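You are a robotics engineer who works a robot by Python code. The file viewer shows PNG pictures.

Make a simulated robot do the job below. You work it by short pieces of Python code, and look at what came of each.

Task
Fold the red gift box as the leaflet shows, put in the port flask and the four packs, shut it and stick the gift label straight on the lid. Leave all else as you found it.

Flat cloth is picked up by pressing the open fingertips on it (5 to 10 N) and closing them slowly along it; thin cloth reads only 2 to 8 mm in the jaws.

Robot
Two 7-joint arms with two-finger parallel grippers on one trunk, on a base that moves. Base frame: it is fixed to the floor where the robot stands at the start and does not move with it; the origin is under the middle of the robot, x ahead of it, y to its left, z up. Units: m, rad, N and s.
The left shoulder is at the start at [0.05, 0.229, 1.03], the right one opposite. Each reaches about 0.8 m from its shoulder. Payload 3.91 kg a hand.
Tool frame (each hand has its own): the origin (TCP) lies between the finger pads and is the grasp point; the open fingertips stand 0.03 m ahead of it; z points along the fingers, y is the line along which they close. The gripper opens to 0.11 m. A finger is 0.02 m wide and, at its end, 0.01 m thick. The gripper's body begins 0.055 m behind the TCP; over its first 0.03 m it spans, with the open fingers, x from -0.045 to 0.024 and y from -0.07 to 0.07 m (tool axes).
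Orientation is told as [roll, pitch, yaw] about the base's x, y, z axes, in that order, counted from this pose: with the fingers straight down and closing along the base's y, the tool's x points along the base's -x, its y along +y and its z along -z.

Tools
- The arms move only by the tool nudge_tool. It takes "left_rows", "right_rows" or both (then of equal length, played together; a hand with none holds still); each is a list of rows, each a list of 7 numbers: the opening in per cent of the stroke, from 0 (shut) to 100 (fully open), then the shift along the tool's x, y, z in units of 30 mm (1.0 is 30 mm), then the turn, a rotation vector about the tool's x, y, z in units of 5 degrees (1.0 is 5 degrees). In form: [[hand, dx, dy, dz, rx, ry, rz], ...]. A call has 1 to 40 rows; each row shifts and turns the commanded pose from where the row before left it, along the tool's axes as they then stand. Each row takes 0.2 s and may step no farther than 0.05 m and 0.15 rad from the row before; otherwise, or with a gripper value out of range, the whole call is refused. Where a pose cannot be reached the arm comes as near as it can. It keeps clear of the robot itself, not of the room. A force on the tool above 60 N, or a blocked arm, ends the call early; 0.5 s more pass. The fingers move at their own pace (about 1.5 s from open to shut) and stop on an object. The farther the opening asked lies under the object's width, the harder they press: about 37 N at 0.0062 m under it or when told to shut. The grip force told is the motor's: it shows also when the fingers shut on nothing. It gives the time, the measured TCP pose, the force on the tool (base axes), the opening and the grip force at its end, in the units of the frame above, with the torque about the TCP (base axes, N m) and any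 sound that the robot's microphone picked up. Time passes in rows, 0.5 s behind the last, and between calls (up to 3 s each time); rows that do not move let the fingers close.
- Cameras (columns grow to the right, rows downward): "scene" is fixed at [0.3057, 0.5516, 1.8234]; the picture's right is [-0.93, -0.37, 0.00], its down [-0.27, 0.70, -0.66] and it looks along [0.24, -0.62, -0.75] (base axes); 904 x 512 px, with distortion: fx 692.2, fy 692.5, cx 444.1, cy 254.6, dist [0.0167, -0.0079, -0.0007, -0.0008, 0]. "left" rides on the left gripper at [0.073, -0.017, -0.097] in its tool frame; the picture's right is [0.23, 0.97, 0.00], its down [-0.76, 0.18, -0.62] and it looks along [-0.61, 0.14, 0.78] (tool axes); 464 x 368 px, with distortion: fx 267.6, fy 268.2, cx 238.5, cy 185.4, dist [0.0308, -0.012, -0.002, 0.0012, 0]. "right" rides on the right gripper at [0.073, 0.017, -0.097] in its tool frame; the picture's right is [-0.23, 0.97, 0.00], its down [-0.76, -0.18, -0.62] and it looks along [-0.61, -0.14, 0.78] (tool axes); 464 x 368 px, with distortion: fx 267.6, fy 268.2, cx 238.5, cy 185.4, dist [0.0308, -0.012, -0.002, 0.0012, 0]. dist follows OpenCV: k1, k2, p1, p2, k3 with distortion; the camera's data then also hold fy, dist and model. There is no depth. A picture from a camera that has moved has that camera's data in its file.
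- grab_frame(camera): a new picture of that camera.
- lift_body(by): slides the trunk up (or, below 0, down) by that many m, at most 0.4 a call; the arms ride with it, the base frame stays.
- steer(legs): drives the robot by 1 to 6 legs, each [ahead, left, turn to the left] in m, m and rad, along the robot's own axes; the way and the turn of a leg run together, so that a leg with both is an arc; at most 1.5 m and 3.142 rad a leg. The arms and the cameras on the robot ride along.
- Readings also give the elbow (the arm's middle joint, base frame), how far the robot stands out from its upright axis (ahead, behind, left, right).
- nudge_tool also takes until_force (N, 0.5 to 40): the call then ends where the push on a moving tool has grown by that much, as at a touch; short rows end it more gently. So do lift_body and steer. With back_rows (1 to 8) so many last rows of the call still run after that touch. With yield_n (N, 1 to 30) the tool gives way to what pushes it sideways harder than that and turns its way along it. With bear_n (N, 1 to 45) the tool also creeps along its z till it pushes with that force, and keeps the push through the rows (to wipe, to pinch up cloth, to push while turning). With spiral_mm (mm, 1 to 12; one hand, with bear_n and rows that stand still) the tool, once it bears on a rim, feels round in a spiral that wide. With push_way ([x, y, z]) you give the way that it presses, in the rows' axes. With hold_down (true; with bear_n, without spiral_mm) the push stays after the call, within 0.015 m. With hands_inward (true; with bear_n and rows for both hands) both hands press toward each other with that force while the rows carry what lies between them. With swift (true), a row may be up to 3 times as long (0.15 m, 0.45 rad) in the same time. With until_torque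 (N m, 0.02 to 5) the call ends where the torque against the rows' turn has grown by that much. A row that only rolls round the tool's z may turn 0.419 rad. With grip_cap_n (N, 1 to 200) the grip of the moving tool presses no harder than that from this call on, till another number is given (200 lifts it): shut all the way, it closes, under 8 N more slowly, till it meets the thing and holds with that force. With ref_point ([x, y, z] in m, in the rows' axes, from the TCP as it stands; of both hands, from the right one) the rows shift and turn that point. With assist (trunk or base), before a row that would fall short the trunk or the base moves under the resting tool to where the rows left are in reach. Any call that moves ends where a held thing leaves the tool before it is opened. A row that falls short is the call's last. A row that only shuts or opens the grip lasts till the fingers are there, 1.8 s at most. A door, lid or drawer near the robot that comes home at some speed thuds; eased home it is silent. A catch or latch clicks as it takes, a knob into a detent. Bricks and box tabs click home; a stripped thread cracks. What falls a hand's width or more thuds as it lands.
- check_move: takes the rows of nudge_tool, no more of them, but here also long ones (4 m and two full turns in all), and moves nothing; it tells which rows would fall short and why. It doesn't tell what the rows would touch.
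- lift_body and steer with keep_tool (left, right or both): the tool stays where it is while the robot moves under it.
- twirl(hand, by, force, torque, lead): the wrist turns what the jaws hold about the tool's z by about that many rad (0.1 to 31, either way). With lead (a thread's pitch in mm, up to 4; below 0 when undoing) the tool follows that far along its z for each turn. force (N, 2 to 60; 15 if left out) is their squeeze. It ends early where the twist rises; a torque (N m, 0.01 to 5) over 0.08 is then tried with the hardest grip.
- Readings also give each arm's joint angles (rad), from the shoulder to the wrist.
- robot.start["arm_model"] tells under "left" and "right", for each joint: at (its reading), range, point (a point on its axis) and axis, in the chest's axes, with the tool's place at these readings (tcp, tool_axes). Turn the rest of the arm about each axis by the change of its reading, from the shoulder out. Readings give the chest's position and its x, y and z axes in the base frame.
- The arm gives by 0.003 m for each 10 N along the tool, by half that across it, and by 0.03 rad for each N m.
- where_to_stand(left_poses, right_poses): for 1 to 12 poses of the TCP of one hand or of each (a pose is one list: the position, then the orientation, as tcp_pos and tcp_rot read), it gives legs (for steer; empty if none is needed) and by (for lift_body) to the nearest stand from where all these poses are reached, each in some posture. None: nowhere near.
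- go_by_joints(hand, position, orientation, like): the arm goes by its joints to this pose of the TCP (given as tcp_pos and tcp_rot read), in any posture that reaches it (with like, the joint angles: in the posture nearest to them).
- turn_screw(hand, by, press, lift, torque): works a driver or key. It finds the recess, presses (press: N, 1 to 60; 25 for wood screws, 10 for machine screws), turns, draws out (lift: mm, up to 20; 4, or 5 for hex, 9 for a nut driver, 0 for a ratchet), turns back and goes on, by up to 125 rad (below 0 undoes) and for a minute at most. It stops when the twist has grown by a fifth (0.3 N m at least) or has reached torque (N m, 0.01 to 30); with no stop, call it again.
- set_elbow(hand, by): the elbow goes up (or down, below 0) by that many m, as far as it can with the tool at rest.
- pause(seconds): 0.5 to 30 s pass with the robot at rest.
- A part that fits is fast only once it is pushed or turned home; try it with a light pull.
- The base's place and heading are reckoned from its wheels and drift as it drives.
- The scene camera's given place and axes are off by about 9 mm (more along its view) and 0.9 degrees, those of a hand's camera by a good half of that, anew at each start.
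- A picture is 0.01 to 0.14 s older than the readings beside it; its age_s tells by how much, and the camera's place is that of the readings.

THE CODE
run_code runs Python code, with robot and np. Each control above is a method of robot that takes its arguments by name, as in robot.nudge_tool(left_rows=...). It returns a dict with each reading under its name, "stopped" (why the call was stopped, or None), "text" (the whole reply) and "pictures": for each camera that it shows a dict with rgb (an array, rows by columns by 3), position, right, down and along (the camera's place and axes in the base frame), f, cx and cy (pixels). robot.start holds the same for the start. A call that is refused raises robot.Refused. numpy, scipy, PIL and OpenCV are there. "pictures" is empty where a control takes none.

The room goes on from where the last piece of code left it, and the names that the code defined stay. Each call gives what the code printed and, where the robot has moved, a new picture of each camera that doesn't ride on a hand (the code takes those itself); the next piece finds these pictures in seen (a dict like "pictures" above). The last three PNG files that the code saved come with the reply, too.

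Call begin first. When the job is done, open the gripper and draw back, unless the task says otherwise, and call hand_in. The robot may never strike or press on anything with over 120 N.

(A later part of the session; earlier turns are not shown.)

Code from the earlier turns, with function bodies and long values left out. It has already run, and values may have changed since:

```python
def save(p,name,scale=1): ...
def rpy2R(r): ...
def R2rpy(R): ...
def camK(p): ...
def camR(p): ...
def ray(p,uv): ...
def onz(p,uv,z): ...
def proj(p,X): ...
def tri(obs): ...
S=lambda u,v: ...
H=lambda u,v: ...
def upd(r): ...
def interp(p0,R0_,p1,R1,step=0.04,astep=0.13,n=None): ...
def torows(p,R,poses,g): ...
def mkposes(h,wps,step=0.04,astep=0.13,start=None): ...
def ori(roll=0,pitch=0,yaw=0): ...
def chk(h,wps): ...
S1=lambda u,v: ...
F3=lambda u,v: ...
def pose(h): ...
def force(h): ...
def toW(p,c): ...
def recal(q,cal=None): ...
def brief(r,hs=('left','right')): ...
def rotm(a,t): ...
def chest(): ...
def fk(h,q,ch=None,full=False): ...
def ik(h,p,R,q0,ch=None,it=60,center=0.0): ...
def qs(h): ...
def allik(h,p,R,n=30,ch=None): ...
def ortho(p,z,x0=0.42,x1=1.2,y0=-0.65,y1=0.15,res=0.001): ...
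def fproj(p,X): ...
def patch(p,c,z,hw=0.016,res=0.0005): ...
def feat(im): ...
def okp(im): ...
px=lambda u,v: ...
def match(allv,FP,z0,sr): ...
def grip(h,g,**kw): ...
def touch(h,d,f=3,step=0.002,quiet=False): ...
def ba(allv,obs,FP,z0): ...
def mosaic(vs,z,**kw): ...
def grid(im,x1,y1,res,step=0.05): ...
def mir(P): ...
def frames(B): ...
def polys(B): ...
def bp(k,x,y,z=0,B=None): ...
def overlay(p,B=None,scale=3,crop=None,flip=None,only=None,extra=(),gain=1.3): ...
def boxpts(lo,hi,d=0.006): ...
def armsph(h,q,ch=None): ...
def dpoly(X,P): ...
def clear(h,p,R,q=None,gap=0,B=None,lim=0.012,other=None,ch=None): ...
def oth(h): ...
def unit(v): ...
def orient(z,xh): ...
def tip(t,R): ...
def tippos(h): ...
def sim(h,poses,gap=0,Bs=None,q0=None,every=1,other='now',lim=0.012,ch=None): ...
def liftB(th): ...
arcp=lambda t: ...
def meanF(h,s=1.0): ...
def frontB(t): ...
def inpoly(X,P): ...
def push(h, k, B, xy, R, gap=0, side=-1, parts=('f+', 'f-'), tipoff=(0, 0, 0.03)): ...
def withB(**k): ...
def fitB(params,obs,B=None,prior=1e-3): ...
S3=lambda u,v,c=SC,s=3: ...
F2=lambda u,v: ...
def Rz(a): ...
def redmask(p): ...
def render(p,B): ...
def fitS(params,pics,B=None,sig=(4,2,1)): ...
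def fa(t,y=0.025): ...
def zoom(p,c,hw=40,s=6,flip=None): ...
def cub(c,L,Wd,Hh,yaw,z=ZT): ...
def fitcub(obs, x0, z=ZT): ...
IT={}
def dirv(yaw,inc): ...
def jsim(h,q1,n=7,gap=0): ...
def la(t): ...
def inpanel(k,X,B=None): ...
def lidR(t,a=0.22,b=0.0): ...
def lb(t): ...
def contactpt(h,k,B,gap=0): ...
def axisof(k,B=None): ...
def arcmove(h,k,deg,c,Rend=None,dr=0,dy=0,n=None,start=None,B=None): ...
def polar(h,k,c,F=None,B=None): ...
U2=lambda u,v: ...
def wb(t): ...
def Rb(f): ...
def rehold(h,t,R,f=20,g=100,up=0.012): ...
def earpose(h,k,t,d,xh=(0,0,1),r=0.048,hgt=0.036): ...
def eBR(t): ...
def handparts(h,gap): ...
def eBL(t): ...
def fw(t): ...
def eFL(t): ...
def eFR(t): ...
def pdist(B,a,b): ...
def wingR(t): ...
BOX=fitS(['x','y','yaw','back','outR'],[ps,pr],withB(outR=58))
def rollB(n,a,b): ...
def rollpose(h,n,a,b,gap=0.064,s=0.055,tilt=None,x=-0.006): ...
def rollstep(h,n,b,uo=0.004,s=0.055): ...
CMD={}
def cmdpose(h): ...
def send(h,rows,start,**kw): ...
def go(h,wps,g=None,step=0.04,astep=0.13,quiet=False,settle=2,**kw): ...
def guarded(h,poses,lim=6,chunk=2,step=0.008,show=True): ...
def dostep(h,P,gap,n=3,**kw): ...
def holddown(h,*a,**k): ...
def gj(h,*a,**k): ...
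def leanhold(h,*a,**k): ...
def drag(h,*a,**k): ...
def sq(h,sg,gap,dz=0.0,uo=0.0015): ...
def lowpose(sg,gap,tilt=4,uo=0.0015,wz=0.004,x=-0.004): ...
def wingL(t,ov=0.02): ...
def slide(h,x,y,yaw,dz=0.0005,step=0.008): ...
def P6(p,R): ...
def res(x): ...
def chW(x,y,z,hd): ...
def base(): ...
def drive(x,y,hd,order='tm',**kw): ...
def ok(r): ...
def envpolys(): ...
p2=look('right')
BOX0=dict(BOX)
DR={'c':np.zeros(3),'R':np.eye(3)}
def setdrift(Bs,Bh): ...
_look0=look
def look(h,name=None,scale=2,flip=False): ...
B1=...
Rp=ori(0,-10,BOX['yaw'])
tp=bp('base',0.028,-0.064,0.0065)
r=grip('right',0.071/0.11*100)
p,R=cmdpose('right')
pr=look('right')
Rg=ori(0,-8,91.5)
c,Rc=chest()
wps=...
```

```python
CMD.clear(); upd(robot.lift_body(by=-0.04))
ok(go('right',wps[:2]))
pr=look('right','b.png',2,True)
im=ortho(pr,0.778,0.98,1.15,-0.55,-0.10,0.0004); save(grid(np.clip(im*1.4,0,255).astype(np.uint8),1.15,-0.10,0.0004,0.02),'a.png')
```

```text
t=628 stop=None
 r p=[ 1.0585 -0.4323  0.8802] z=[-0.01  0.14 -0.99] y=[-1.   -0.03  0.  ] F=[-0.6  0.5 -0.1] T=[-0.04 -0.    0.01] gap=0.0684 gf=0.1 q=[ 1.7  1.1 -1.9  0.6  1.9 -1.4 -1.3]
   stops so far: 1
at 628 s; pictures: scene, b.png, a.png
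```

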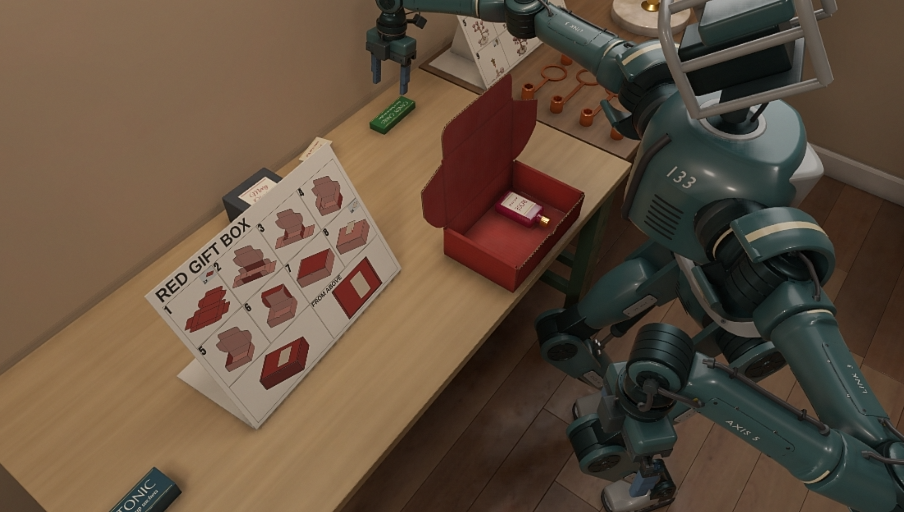

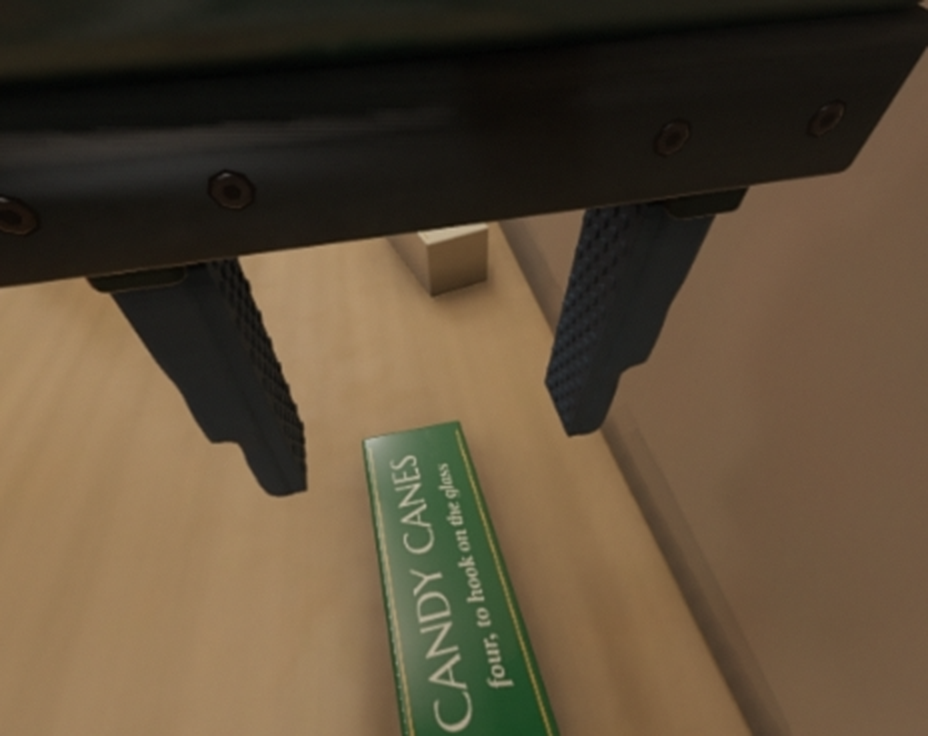

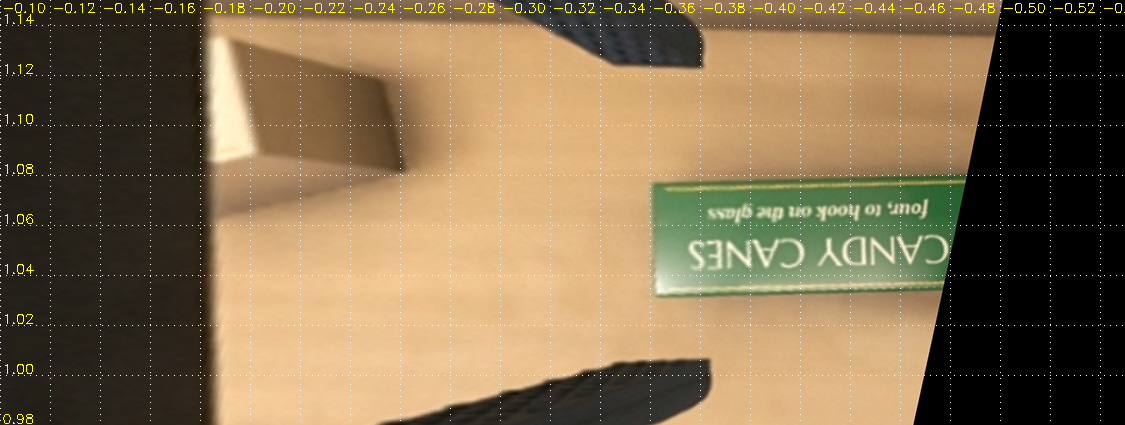

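```python
assert guarded('right',[tip((1.056,-0.427,0.80),Rg),tip((1.056,-0.427,0.7645),Rg)],lim=5,step=0.012)
r=grip('right',0,grip_cap_n=12); brief(r,['right']); tg=tippos('right'); print(tg)
F0=meanF('right')
p,R=cmdpose('right'); ok(go('right',[(p+[0,0,0.01],None),(p+[-0.01,0,0.07],None)],step=0.012,quiet=True))
print(F0,meanF('right'))
pr=look('right','c.png',2,True)
ok(go('right',[((0.95,-0.50,0.92),ori(0,-8,45)),((0.84,-0.565,0.93),ori(0,-8,0))],step=0.03))
```

```text
[[0.0, -0.8, -1.0], [-0.2, -0.9, 0.5], [0.1, -0.8, -0.6], [0.5, 0.1, 0.6]]
t=634 stop=None
 r p=[ 1.0558 -0.4333  0.7935] z=[-0.01  0.14 -0.99] y=[-1.   -0.03  0.  ] F=[ 0.6 -0.2 -0.1] T=[ 0.01  0.   -0.01] gap=0.0444 gf=10.7 q=[ 1.5  1.  -2.   0.6  2.2 -1.2 -1.4]
   stops so far: 1
[ 1.0556 -0.429   0.7638]
[-0.34  0.12 -0.2 ] [-0.53  0.06 -0.8 ]
t=642 stop=None
 r p=[ 0.8384 -0.5643  0.9292] z=[ 0.14  0.   -0.99] y=[-0.  1.  0.] F=[0.5 0.  0. ] T=[ 0.    0.   -0.02] gap=0.0444 gf=10.4 q=[ 2.   2.1 -1.7  2.   1.4 -1.8  0.7]
   stops so far: 1
at 642 s; pictures: scene, c.png
```

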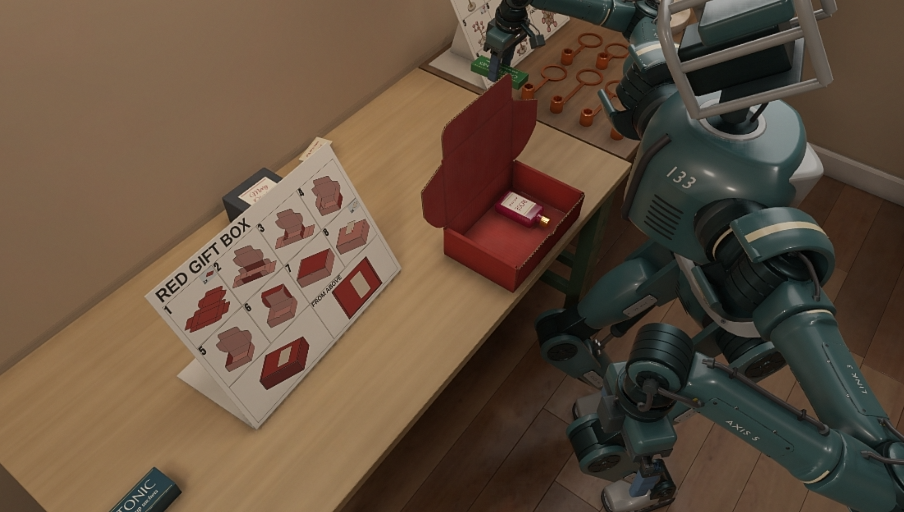

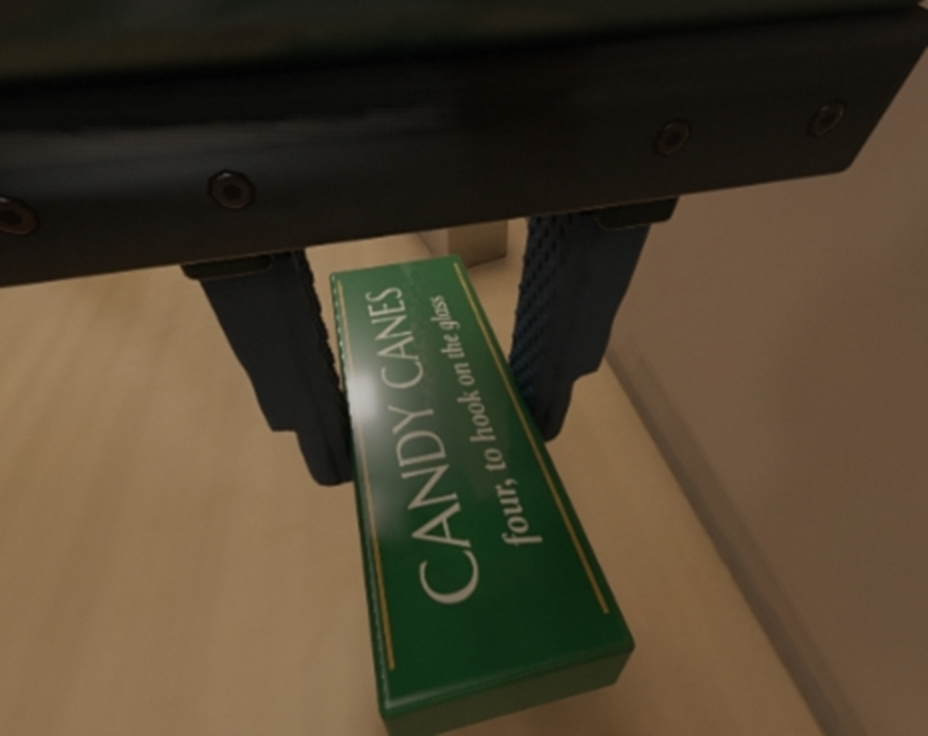

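```python
drive(0.0,-0.346,46,'m')
ok(go('right',[((0.54,-0.46,0.95),ori(0,-8,0)),((0.54,-0.27,0.95),ori(0,-8,0))],step=0.03)); p2=look('right')
save(overlay(p2,BOX,scale=2),'c.png')
```

```text
[ 0.001 -0.338 45.882] None []
t=648 stop=None
 r p=[ 0.5396 -0.2682  0.9503] z=[ 0.14 -0.   -0.99] y=[0. 1. 0.] F=[ 0.4  0.8 -0.5] T=[ 0.   -0.01  0.01] gap=0.0444 gf=10.5 q=[ 1.9  1.2 -1.8  2.   1.6 -1.6  1.5]
   stops so far: 1
at 648 s; pictures: scene, c.png
```

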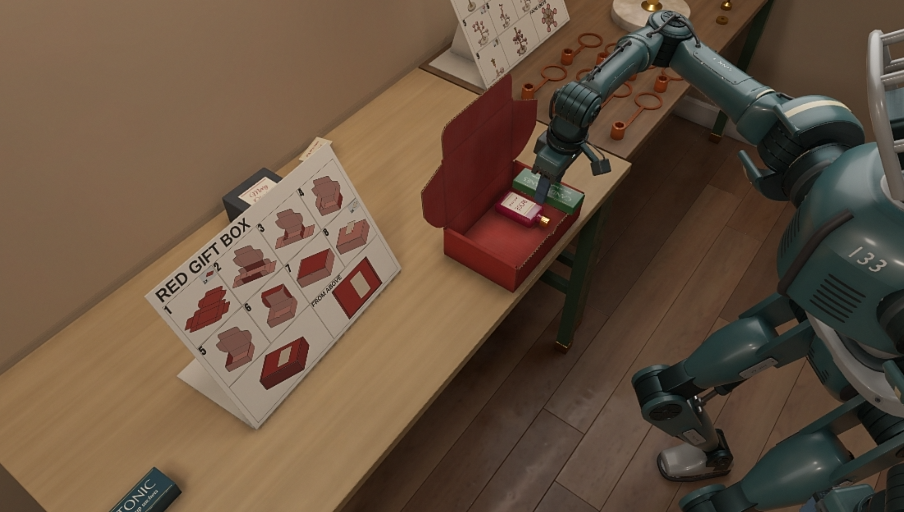

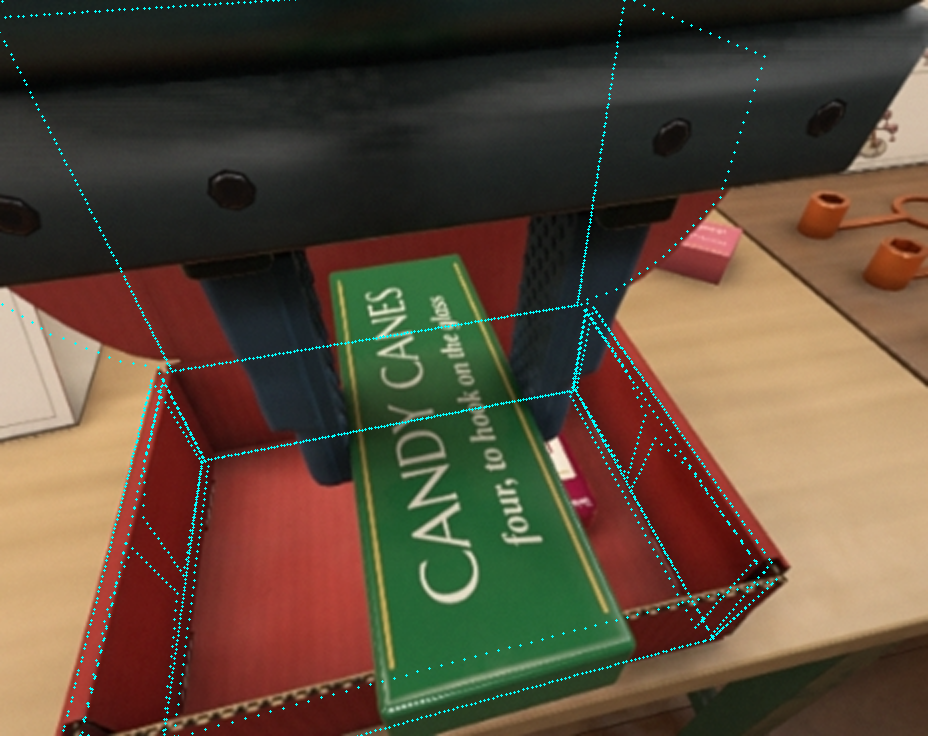

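```python
B1=fitB(['x','y','yaw'],[(p2,'base',(0.0835,0.1205),F2(214,460)),(p2,'front',(-0.1575,-0.126),F2(788,576)),(p2,'base',(-0.0855,-0.1285),F2(728,637)),(p2,'back',(0.1585,0.126),F2(158,366))])
BOX.update(B1); setdrift(BOX0,BOX)
def place(h,loc,Rp,w,rel=0.009,back=(0.55,None,0.95),f=3):
    tp=bp('base',*loc); hi=max(0.0,0.095-loc[2])
    ok(go(h,[tip(tp+[-0.008,0,hi+0.02],Rp),tip(tp+[-0.002,0,hi],Rp)],step=0.025,quiet=True))
    assert guarded(h,[tip(tp+[0,0,0.007],Rp)],lim=5,step=0.01)
    r=touch(h,(0,0,-0.016),f=f,step=0.002); print(inpanel('base',tippos(h)))
    assert r['stopped']
    r=grip(h,(w+rel)/0.11*100); brief(r,[h])
    p,R=cmdpose(h); assert guarded(h,[(p+[-0.004,0,0.05],R),(p+[-0.02,0,0.10],R)],lim=4,step=0.015)
    ok(go(h,[((back[0],p[1] if back[1] is None else back[1],back[2]),None)],quiet=True))
    pr=look(h); save(overlay(pr,BOX,scale=2),'c.png'); return pr
pr=place('right',(0.007,0.010,0.005),ori(0,-8,BOX['yaw']),0.0445)
```

```text
{'x': 0.6034, 'y': -0.2714, 'yaw': 0.2} res [-0.7 -0.6  0.3 -0.   1.4  0.  -1.9 -4.4]
[[0.3, -0.6, -0.1], [0.2, -0.3, -0.7], [0.9, -0.2, -0.4], [-0.1, 0.7, 0.0], [0.8, 0.5, -1.6]]
t=655 stop=stopped in row 5 (right hand): the force on the tool changed by as much as was asked; the commanded pose now lies on the row's line, as far along as the tool got
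 r p=[ 0.6057 -0.2637  0.7962] z=[ 0.14 -0.   -0.99] y=[-0.  1. -0.] F=[-0.7 -1.4  0.2] T=[ 0.01 -0.06  0.01] gap=0.0444 gf=10.5 q=[ 1.6  1.1 -1.9  1.7  1.4 -1.2  1.4]
   stops so far: 1 | stopped in row 5 (right hand): the force on the tool changed by as much as was asked; the commanded pose now lies on the row's line, as far along as the tool got
[0.0066 0.0076 0.0055]
t=655 stop=None
 r p=[ 0.6056 -0.2635  0.7962] z=[ 0.14 -0.   -0.99] y=[-0.  1. -0.] F=[-0.3  0.6  0.2] T=[ 0.01 -0.04 -0.01] gap=0.0533 gf=0.1 q=[ 1.6  1.1 -1.9  1.7  1.4 -1.2  1.4]
   stops so far: 1
[[-0.7, 0.4, -0.5], [-0.6, 0.7, 0.3], [0.3, 0.5, -0.1], [0.2, 0.1, 0.8]]
at 660 s; pictures: scene, c.png
```

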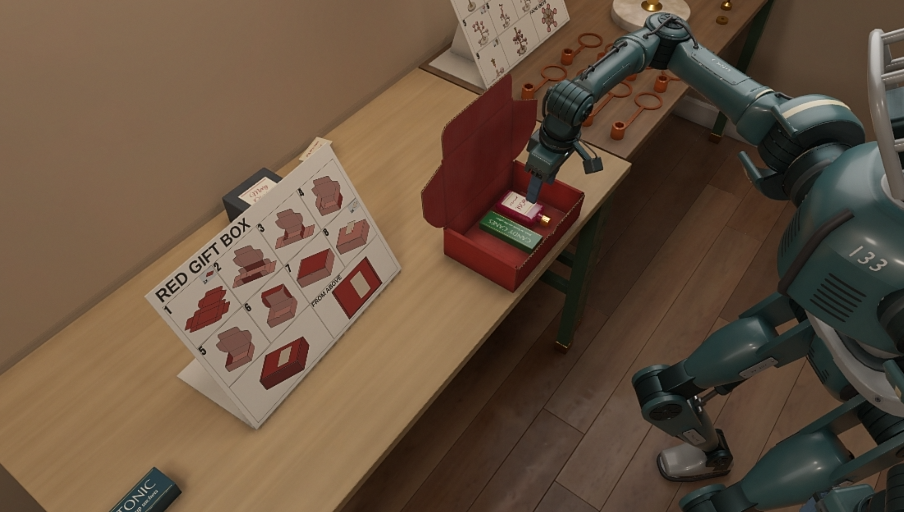

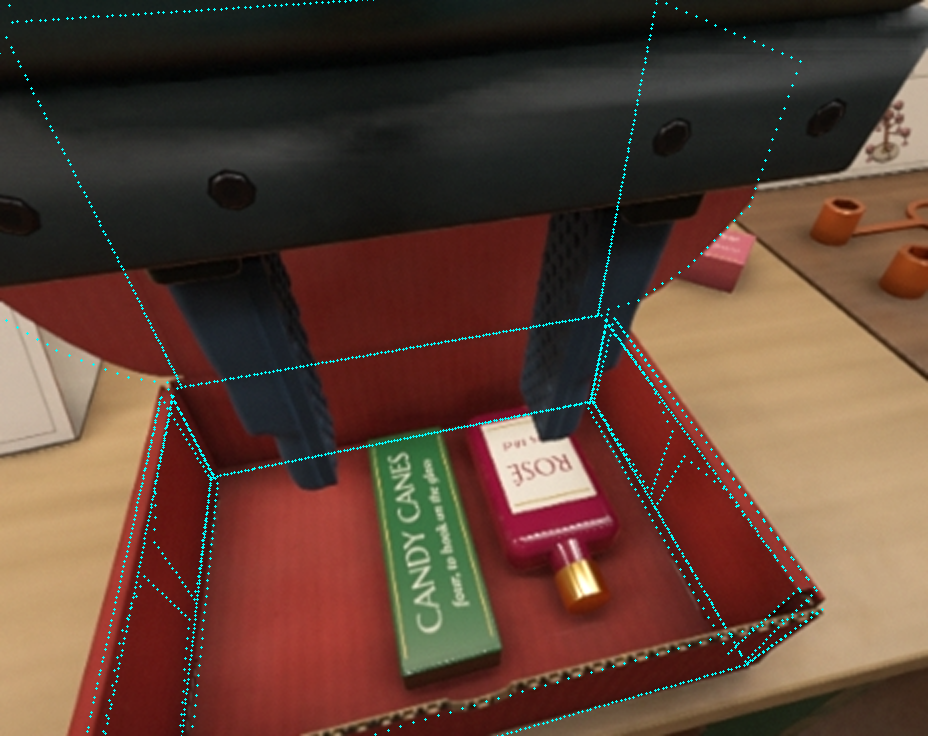

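```python
ok(go('right',[((0.555,-0.50,0.95),None),((0.60,-0.565,0.93),ori(0,-8,0))],g=66,quiet=True))
drive(0.12,-0.343,45.9,'m')
Rk=ori(0,-8,45)
wps=[tip((0.819,-0.553,0.86),Rk)]
q=sim('right',mkposes('right',wps+[tip((0.819,-0.553,0.765),Rk)]),gap=0.07,lim=0.025,every=2)
ok(go('right',wps))
pr=look('right','b.png',2,True)
im=ortho(pr,0.788,0.75,0.90,-0.63,-0.47,0.0003); save(grid(np.clip(im*1.3,0,255).astype(np.uint8),0.90,-0.47,0.0003,0.02),'a.png')
```

```text
[ 0.12  -0.344 46.226] None []
0 [ 0.735 -0.566  0.922]  j6 0.37 {}
2 [ 0.762 -0.562  0.911]  j6 0.47 {}
4 [ 0.789 -0.559  0.901]  j6 0.54 {}
6 [ 0.816 -0.556  0.89 ]  j6 0.58 {}
8 [ 0.816 -0.556  0.826]  j6 0.80 {'f+:pink': 9, 'f-:pink': 18}
9 [ 0.816 -0.556  0.795]  j3 0.86 {'f+:table': 4, 'f+:pink': 5, 'f-:table': 4, 'f-:pink': 16}
t=666 stop=None
 r p=[ 0.8161 -0.5574  0.8911] z=[ 0.1   0.1  -0.99] y=[-0.71  0.71  0.  ] F=[-1.  -0.1  1. ] T=[-0.01  0.01 -0.02] gap=0.0721 gf=0.1 q=[ 1.8  1.7 -1.8  1.4  1.6 -1.5 -0.3]
   stops so far: 1
at 667 s; pictures: scene, b.png, a.png
```

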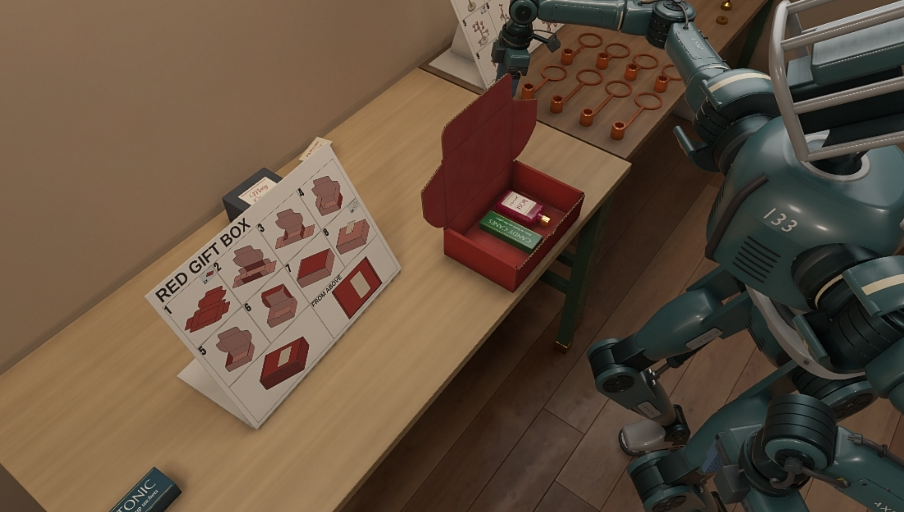

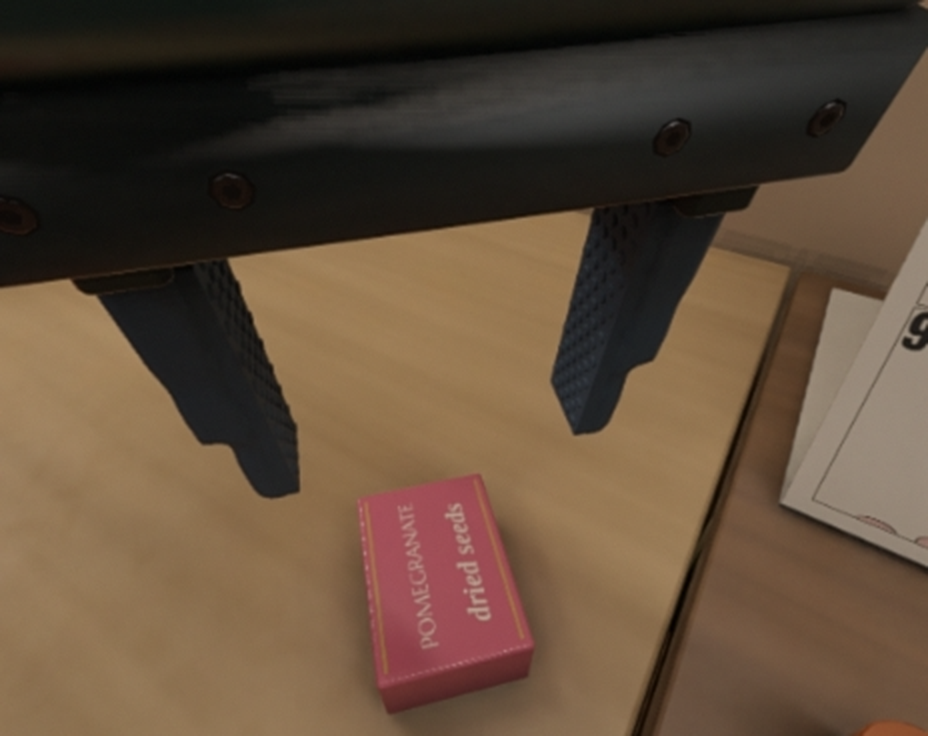

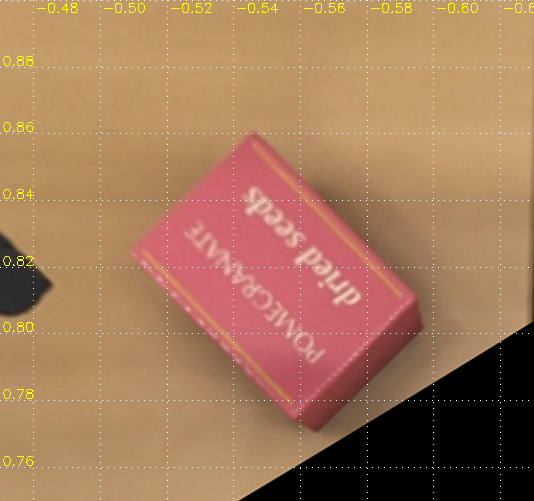

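```python
assert guarded('right',[tip((0.8175,-0.552,0.81),Rk),tip((0.8175,-0.552,0.768),Rk)],lim=5,step=0.012)
r=grip('right',0,grip_cap_n=12); brief(r,['right']); tg=tippos('right'); print(tg); wP=r['right_finger_gap']
F0=meanF('right')
p,R=cmdpose('right'); ok(go('right',[(p+[0,0,0.01],None),(p+[-0.01,0,0.07],None)],step=0.012,quiet=True))
print(F0,meanF('right'))
ok(go('right',[((0.72,-0.565,0.93),ori(0,-8,0))],step=0.03,quiet=True))
drive(0.0,-0.343,46,'m')
ok(go('right',[((0.55,-0.54,0.95),ori(0,-8,0)),((0.54,-0.46,0.95),ori(0,-8,0)),((0.54,-0.29,0.95),ori(0,-8,0))],step=0.03)); p2=look('right')
save(overlay(p2,BOX,scale=2),'c.png')
```

```text
[[0.5, 0.1, -0.2], [-0.4, -0.2, 0.7], [-0.3, 0.7, 0.2], [0.1, 0.4, -0.6], [-0.3, -0.1, 0.2]]
t=672 stop=None
 r p=[ 0.8134 -0.5558  0.799 ] z=[ 0.1   0.1  -0.99] y=[-0.71  0.71  0.  ] F=[0.1 0.5 0.6] T=[0.01 0.02 0.01] gap=0.0511 gf=10.5 q=[ 1.6  1.7 -1.9  1.4  1.7 -1.1 -0.3]
   stops so far: 1
[ 0.8163 -0.5528  0.7693]
[ 0.16 -0.58 -0.1 ] [ 0.53 -0.06 -0.6 ]
[-0.006 -0.341 46.054] None []
t=684 stop=None
 r p=[ 0.5423 -0.2873  0.9503] z=[ 0.14 -0.   -0.99] y=[0. 1. 0.] F=[ 1.   0.2 -0.5] T=[0.02 0.01 0.01] gap=0.0511 gf=10.3 q=[ 1.7  1.3 -1.5  2.   1.5 -1.7  1.5]
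   stops so far: 1
at 684 s; pictures: scene, c.png
```

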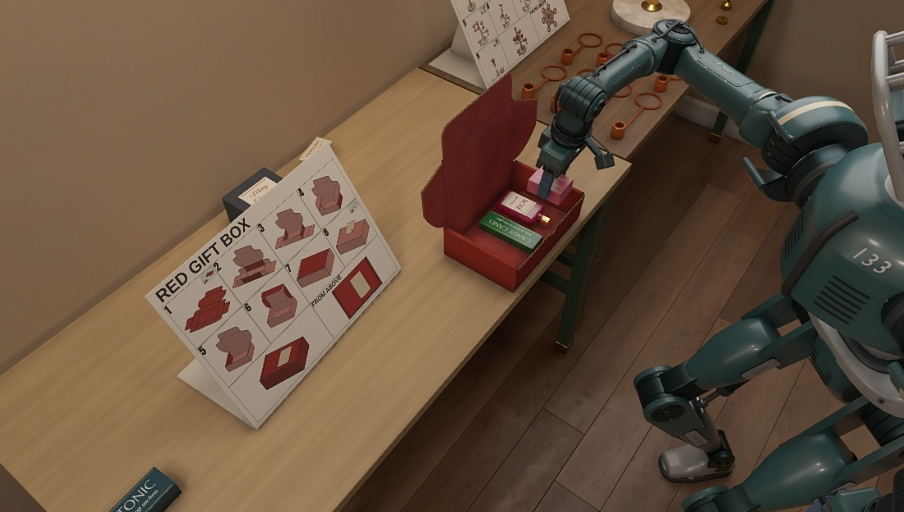

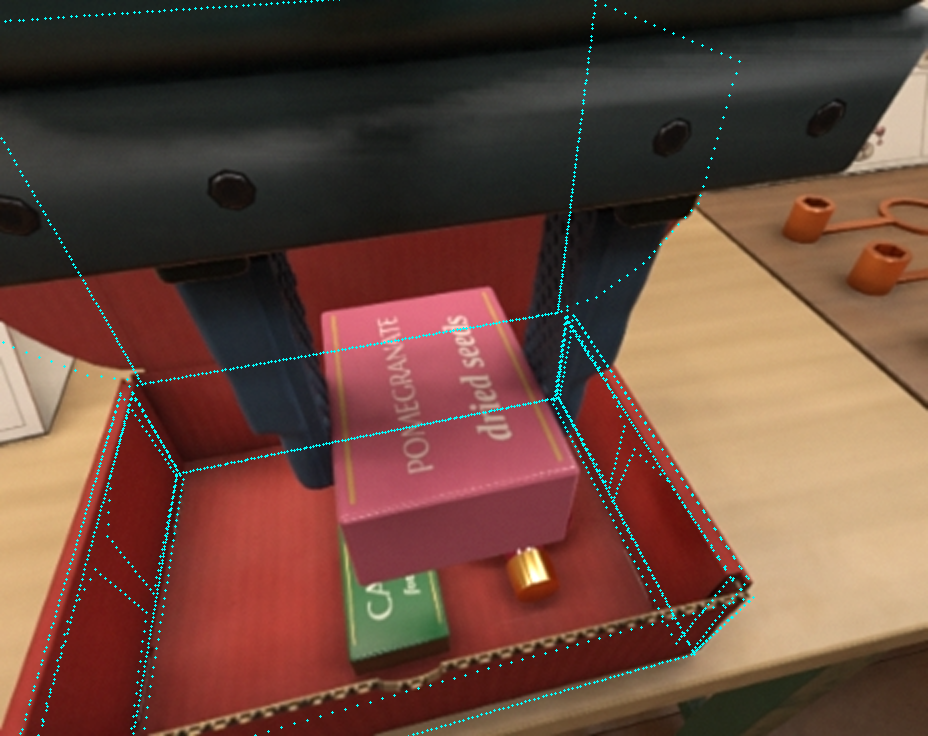

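```python
B1=fitB(['x','y','yaw'],[(p2,'base',(0.0835,0.1205),F2(184,467)),(p2,'front',(-0.1575,-0.126),F2(749,592)),(p2,'base',(-0.0855,-0.1285),F2(696,652)),(p2,'back',(0.1585,0.126),F2(120,378))])
BOX.update(B1); setdrift(BOX0,BOX)
pr=place('right',(0.028,-0.061,0.036),ori(0,-8,BOX['yaw']),wP,f=2.5)
```

```text
{'x': 0.6058, 'y': -0.2701, 'yaw': -0.1} res [-0.8 -1.1  0.4 -0.2  1.2  0.3 -3.  -2.4]
[[0.3, -0.6, -1.0], [0.2, -0.4, -0.7], [0.1, 0.0, -0.7]]
t=690 stop=stopped in row 5 (right hand): the force on the tool changed by as much as was asked; the commanded pose now lies on the row's line, as far along as the tool got
 r p=[ 0.6329 -0.3298  0.8277] z=[ 0.14  0.   -0.99] y=[0. 1. 0.] F=[ 0.2 -0.6  0.5] T=[-0.02  0.06  0.  ] gap=0.0511 gf=10.6 q=[ 1.5  1.3 -1.7  1.7  1.4 -1.3  1.2]
   stops so far: 1 | stopped in row 5 (right hand): the force on the tool changed by as much as was asked; the commanded pose now lies on the row's line, as far along as the tool got
[ 0.0314 -0.0596  0.037 ]
t=691 stop=None
 r p=[ 0.633  -0.3299  0.8277] z=[ 0.14  0.   -0.99] y=[0. 1. 0.] F=[ 0.5  1.  -0.3] T=[-0.01 -0.01  0.01] gap=0.0601 gf=0.0 q=[ 1.5  1.3 -1.7  1.7  1.4 -1.3  1.2]
   stops so far: 1
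[[-0.1, -1.2, -0.2], [0.8, 0.6, -0.7], [0.4, -0.5, 0.0], [-0.3, -0.3, -0.2]]
at 695 s; pictures: scene, c.png
```

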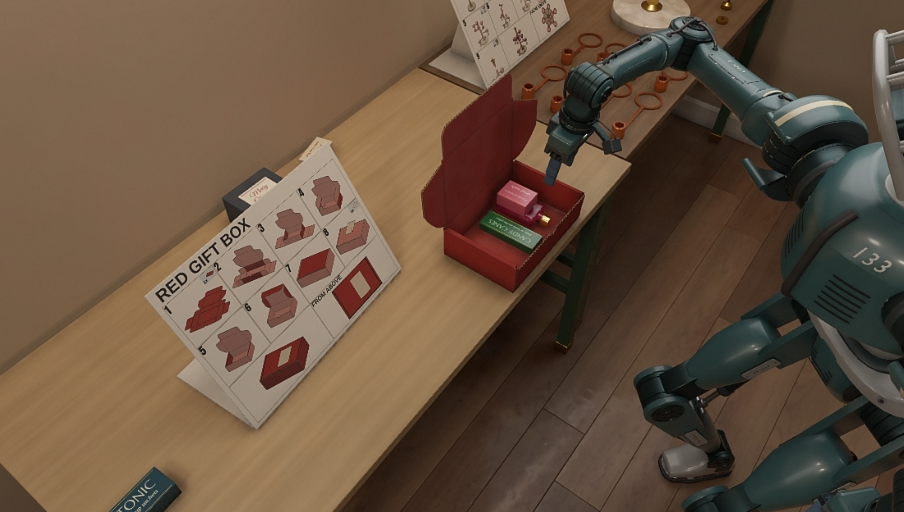

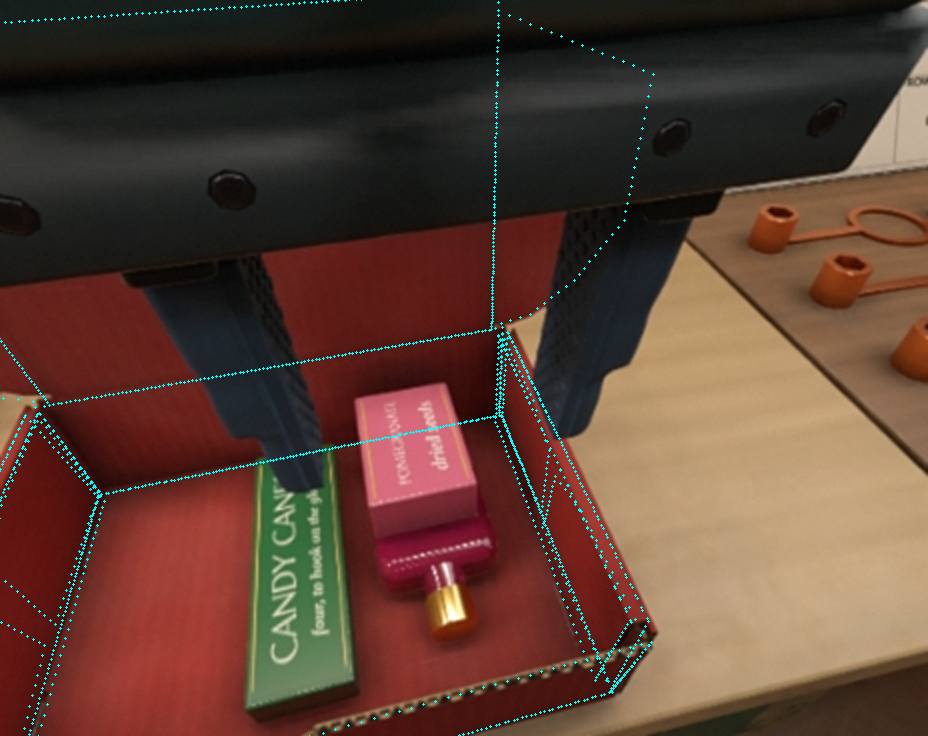

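```python
ok(go('right',[((0.46,-0.36,1.0),ori(0,-10,20))],quiet=True))
p,R=pose('left'); print(p)
wps=[((0.06,0.22,1.12),ori(0,-25,46))]
chk('left',wps); ok(go('left',wps)); plA=look('left','a.png',2,True)
wps=[((0.03,0.26,1.12),ori(0,-25,85))]
chk('left',wps); ok(go('left',wps)); plB=look('left','b.png',2,True)
```

```text
[-0.0771  0.1513  1.0056]
5 every row is in reach
t=698 stop=None
 l p=[0.0628 0.2201 1.1195] z=[ 0.3   0.3  -0.91] y=[-0.72  0.7  -0.  ] F=[ 1.1  0.9 -0.5] T=[-0.01 -0.01  0.03] gap=0.1097 gf=0.0 q=[ 2.   1.2 -1.4  1.8  1.6 -1.7  0.7]
   stops so far: 1
6 every row is in reach
t=700 stop=None
 l p=[0.0307 0.2607 1.122 ] z=[ 0.04  0.42 -0.91] y=[-1.    0.09 -0.  ] F=[-0.4 -0.4 -0.2] T=[-0.01  0.01  0.01] gap=0.1097 gf=0.0 q=[ 2.   1.1 -1.4  1.8  1.4 -1.9  1.2]
   stops so far: 1
at 700 s; pictures: scene, a.png, b.png
```

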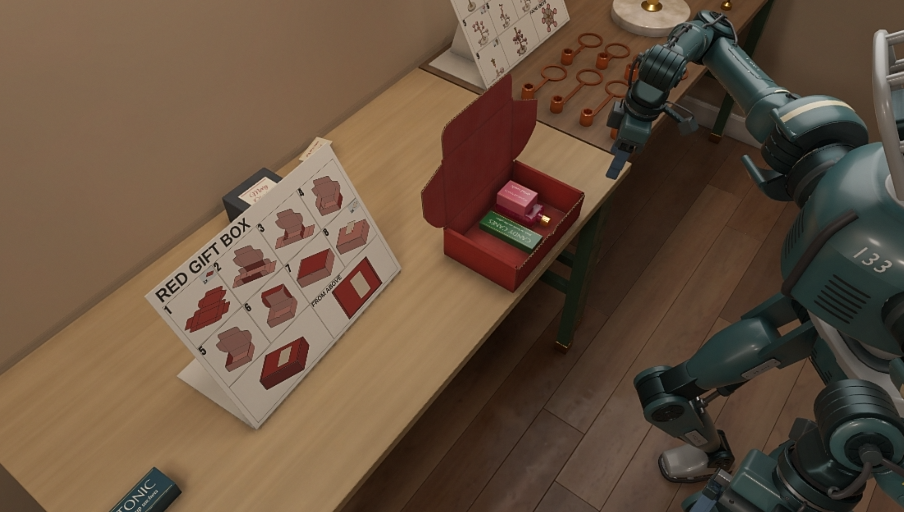

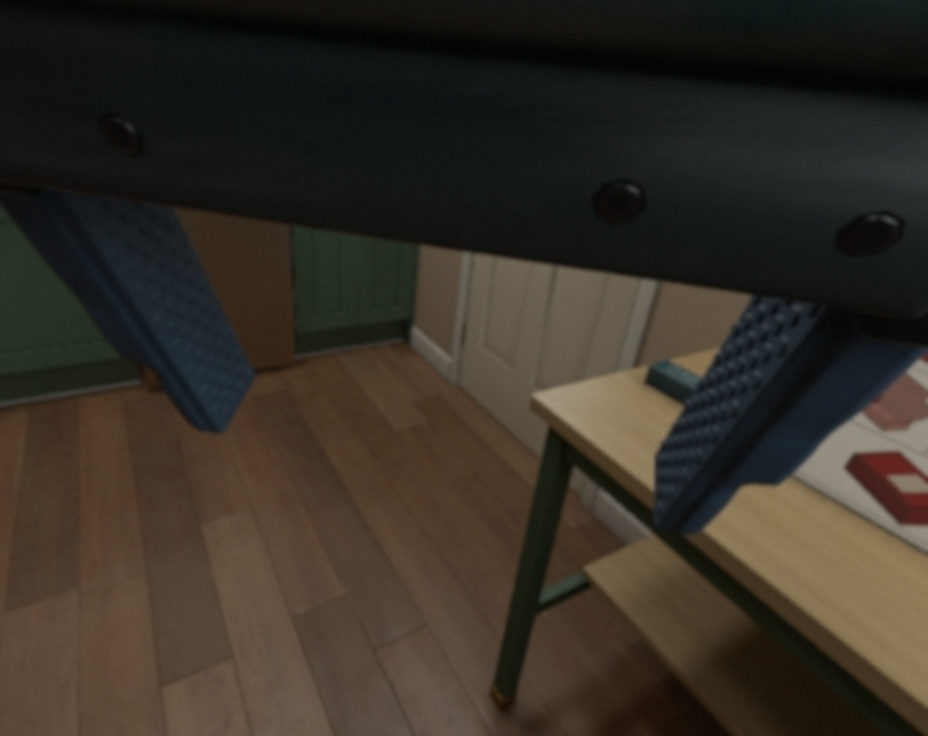

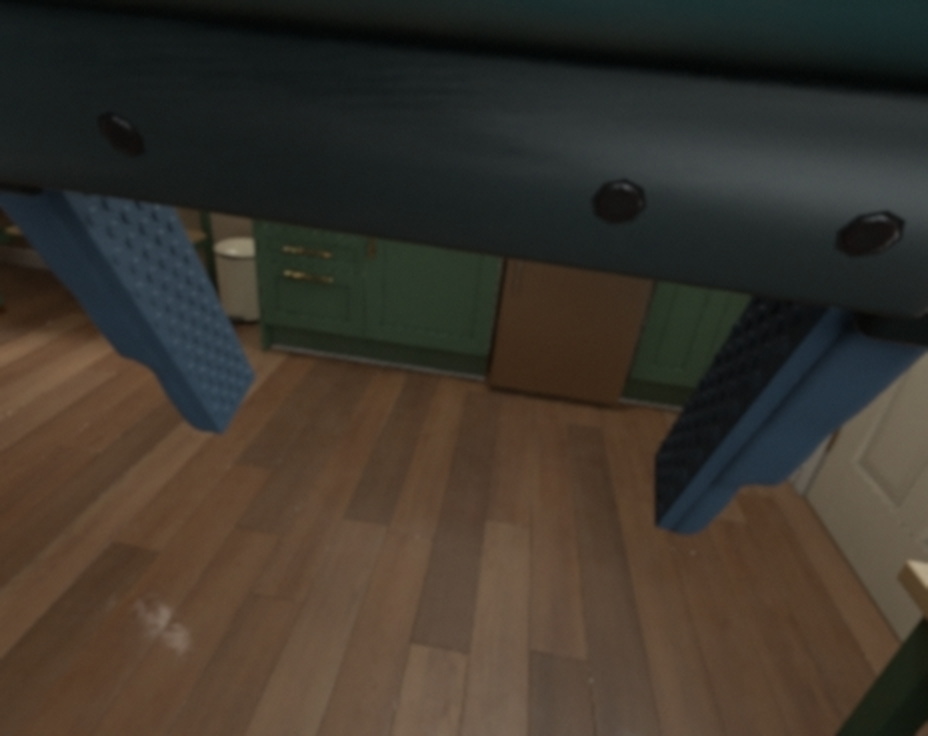

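```python
ok(go('left',[((0.06,0.20,1.05),ori(0,-10,46))],quiet=True))
drive(0.14,0.28,0,'tm')
brief(upd(robot.pause(seconds=0.5)))
wps=[((0.62,0.55,0.98),ori(0,-10,0))]
sim('left',mkposes('left',wps),gap=0.11,lim=0.03,every=2)
ok(go('left',wps)); plA=look('left','a.png',3,True)
```

```text
[-0.006 -0.338  0.103] None []
[0.13  0.286 0.963] None []
t=710 stop=None
 l p=[0.5603 0.6184 1.0501] z=[ 0.17  0.   -0.98] y=[-0.02  1.   -0.  ] F=[-0.2 -0.5 -0.1] T=[-0.01 -0.01  0.05] gap=0.1097 gf=0.0 q=[ 1.9  1.2 -1.4  1.9  1.7 -1.8  0.7]
 r p=[ 0.4423 -0.0579  1.0003] z=[ 0.15 -0.08 -0.98] y=[ 0.42  0.91 -0.  ] F=[-0.3  0.4 -0.6] T=[ 0.01 -0.03  0.  ] gap=0.0601 gf=0.1 q=[ 1.7  1.5 -1.3  2.4  1.7 -1.8  1.3]
   stops so far: 1
0 [0.58  0.596 1.027]  j6 0.28 {}
2 [0.62 0.55 0.98]  j6 0.41 {}
t=711 stop=None
 l p=[0.6198 0.5521 0.9796] z=[ 0.17  0.   -0.99] y=[-0.  1.  0.] F=[-0.1 -0.4  0.5] T=[ 0.   -0.01 -0.01] gap=0.1097 gf=0.0 q=[ 1.7  0.9 -1.5  1.7  1.6 -1.6  0.8]
   stops so far: 1
at 711 s; pictures: scene, a.png
```

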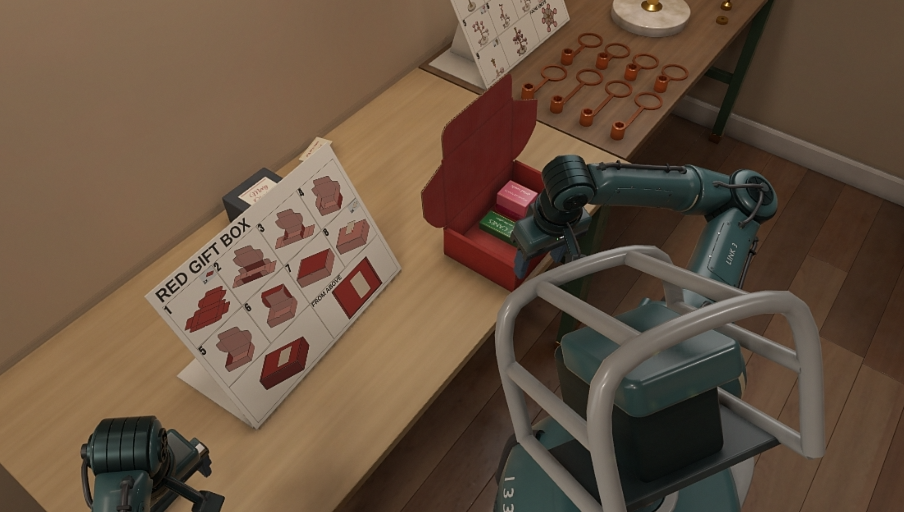

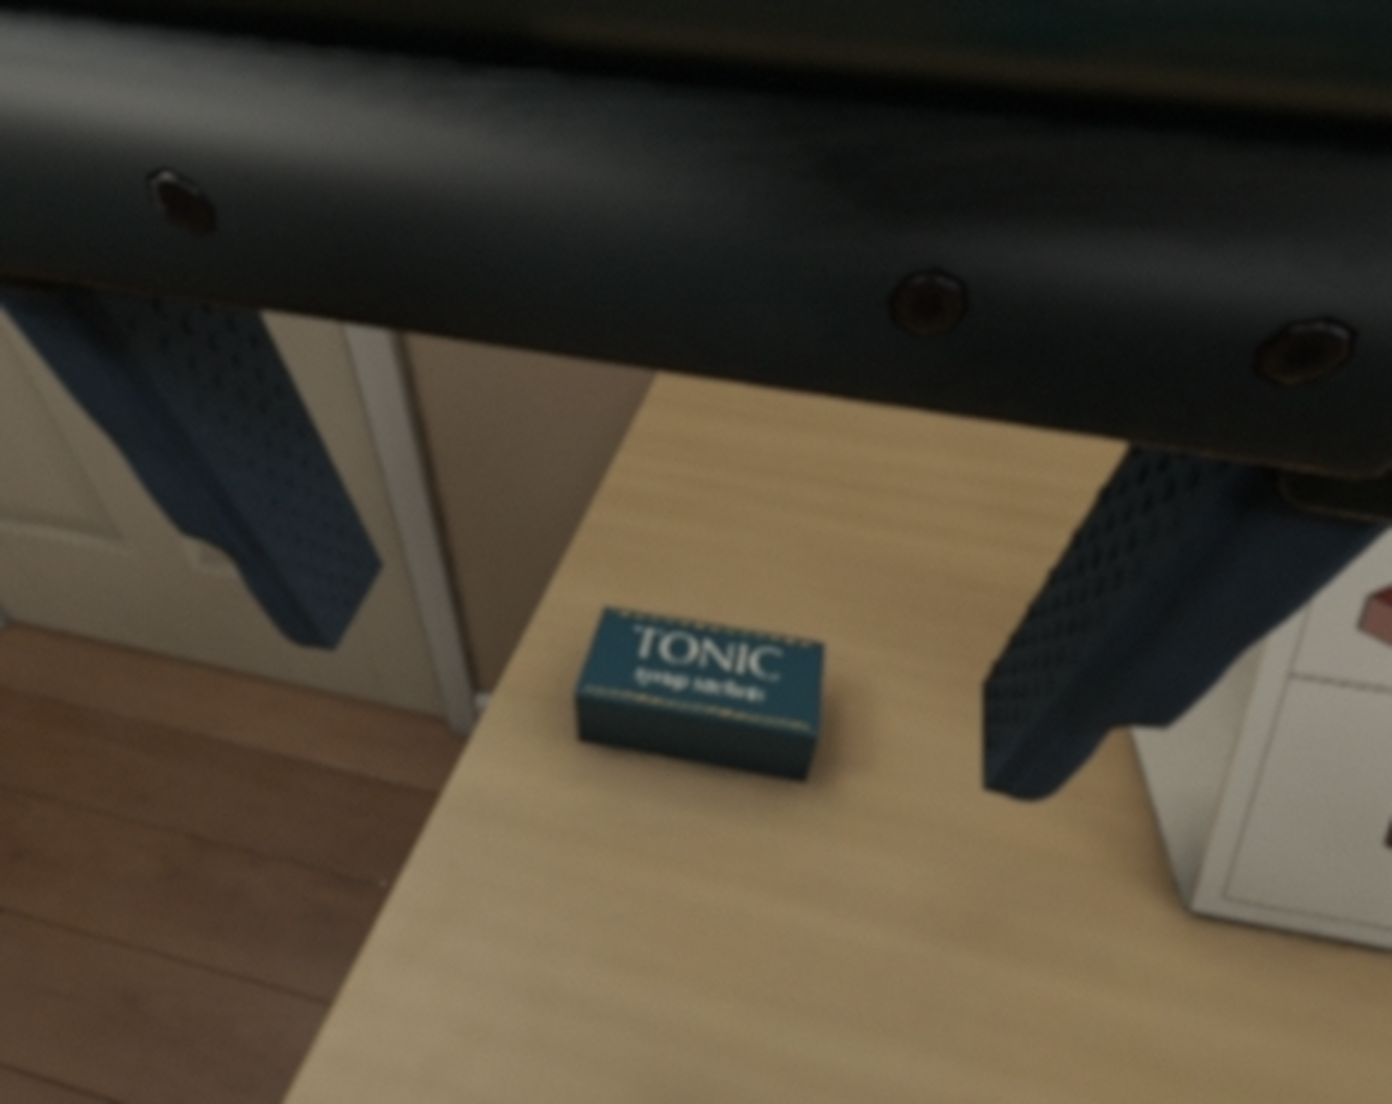

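```python
T_=fitcub([(plA,1,-1,1,F3(603,605)),(plA,-1,-1,1,F3(826,642)),(plA,-1,1,1,F3(820,737)),(plA,1,1,1,F3(574,692)),(plA,1,1,0,F3(579,740)),(plA,-1,1,0,F3(805,780))],[0.76,0.57,0.1,0.05,0.035,90])
IT.pop('pink'); IT.pop('green'); IT['tonic']=T_
for yw in (T_[5],T_[5]-180):
    Rt=ori(0,-8,yw)
    wps=[((0.70,0.56,0.93),ori(0,-8,yw/2)),tip((*T_[:2],0.86),Rt),tip((*T_[:2],0.775),Rt)]
    q=sim('left',mkposes('left',wps),gap=0.07,lim=0.025,every=4); print(q)
```

```text
[ 0.7556  0.5615  0.1001  0.0495  0.0332 92.5652] [-0.4 -0.2  0.3  0.1  0.3  0.4 -0.  -0.1  0.4  0.3 -0.7 -0.5]
0 [0.631 0.553 0.973]  j6 0.39 {}
4 [0.677 0.558 0.944]  j6 0.42 {}
8 [0.716 0.559 0.918]  j6 0.43 {}
12 [0.748 0.558 0.895]  j6 0.41 {}
16 [0.756 0.557 0.805]  j6 0.54 {'f+:table': 14, 'f+:tonic': 10, 'f-:table': 14, 'f-:tonic': 10}
[ 1.4379  0.3519 -1.6228  0.692   1.4349 -1.4643  1.9569]
0 [0.633 0.553 0.971]  j6 0.41 {}
4 [0.687 0.559 0.938]  j6 0.49 {}
8 [0.728 0.563 0.91 ]  j6 0.49 {}
12 [0.755 0.566 0.861]  j6 0.50 {}
14 [0.755 0.566 0.805]  j6 0.59 {'f+:table': 14, 'f+:tonic': 10, 'f-:table': 14, 'f-:tonic': 10}
[ 1.3917  0.4411 -1.4827  0.6634  1.5987 -1.4177 -1.3427]
at 711 s; pictures: none, as the robot has not moved
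```

```python
ok(go('left',wps[:2],g=68))
pl=look('left','b.png',2,True)
im=ortho(pl,0.793,0.68,0.84,0.48,0.64,0.0003); save(grid(np.clip(im*1.3,0,255).astype(np.uint8),0.84,0.64,0.0003,0.02),'a.png')
```

```text
t=714 stop=None
 l p=[0.7547 0.5649 0.8899] z=[ 0.   -0.14 -0.99] y=[ 1.    0.04 -0.  ] F=[ 0.3 -0.2  0.1] T=[ 0.02  0.01 -0.01] gap=0.0745 gf=0.1 q=[ 1.5  0.5 -1.5  0.8  1.6 -1.6 -1.3]
   stops so far: 1
at 714 s; pictures: scene, b.png, a.png
```

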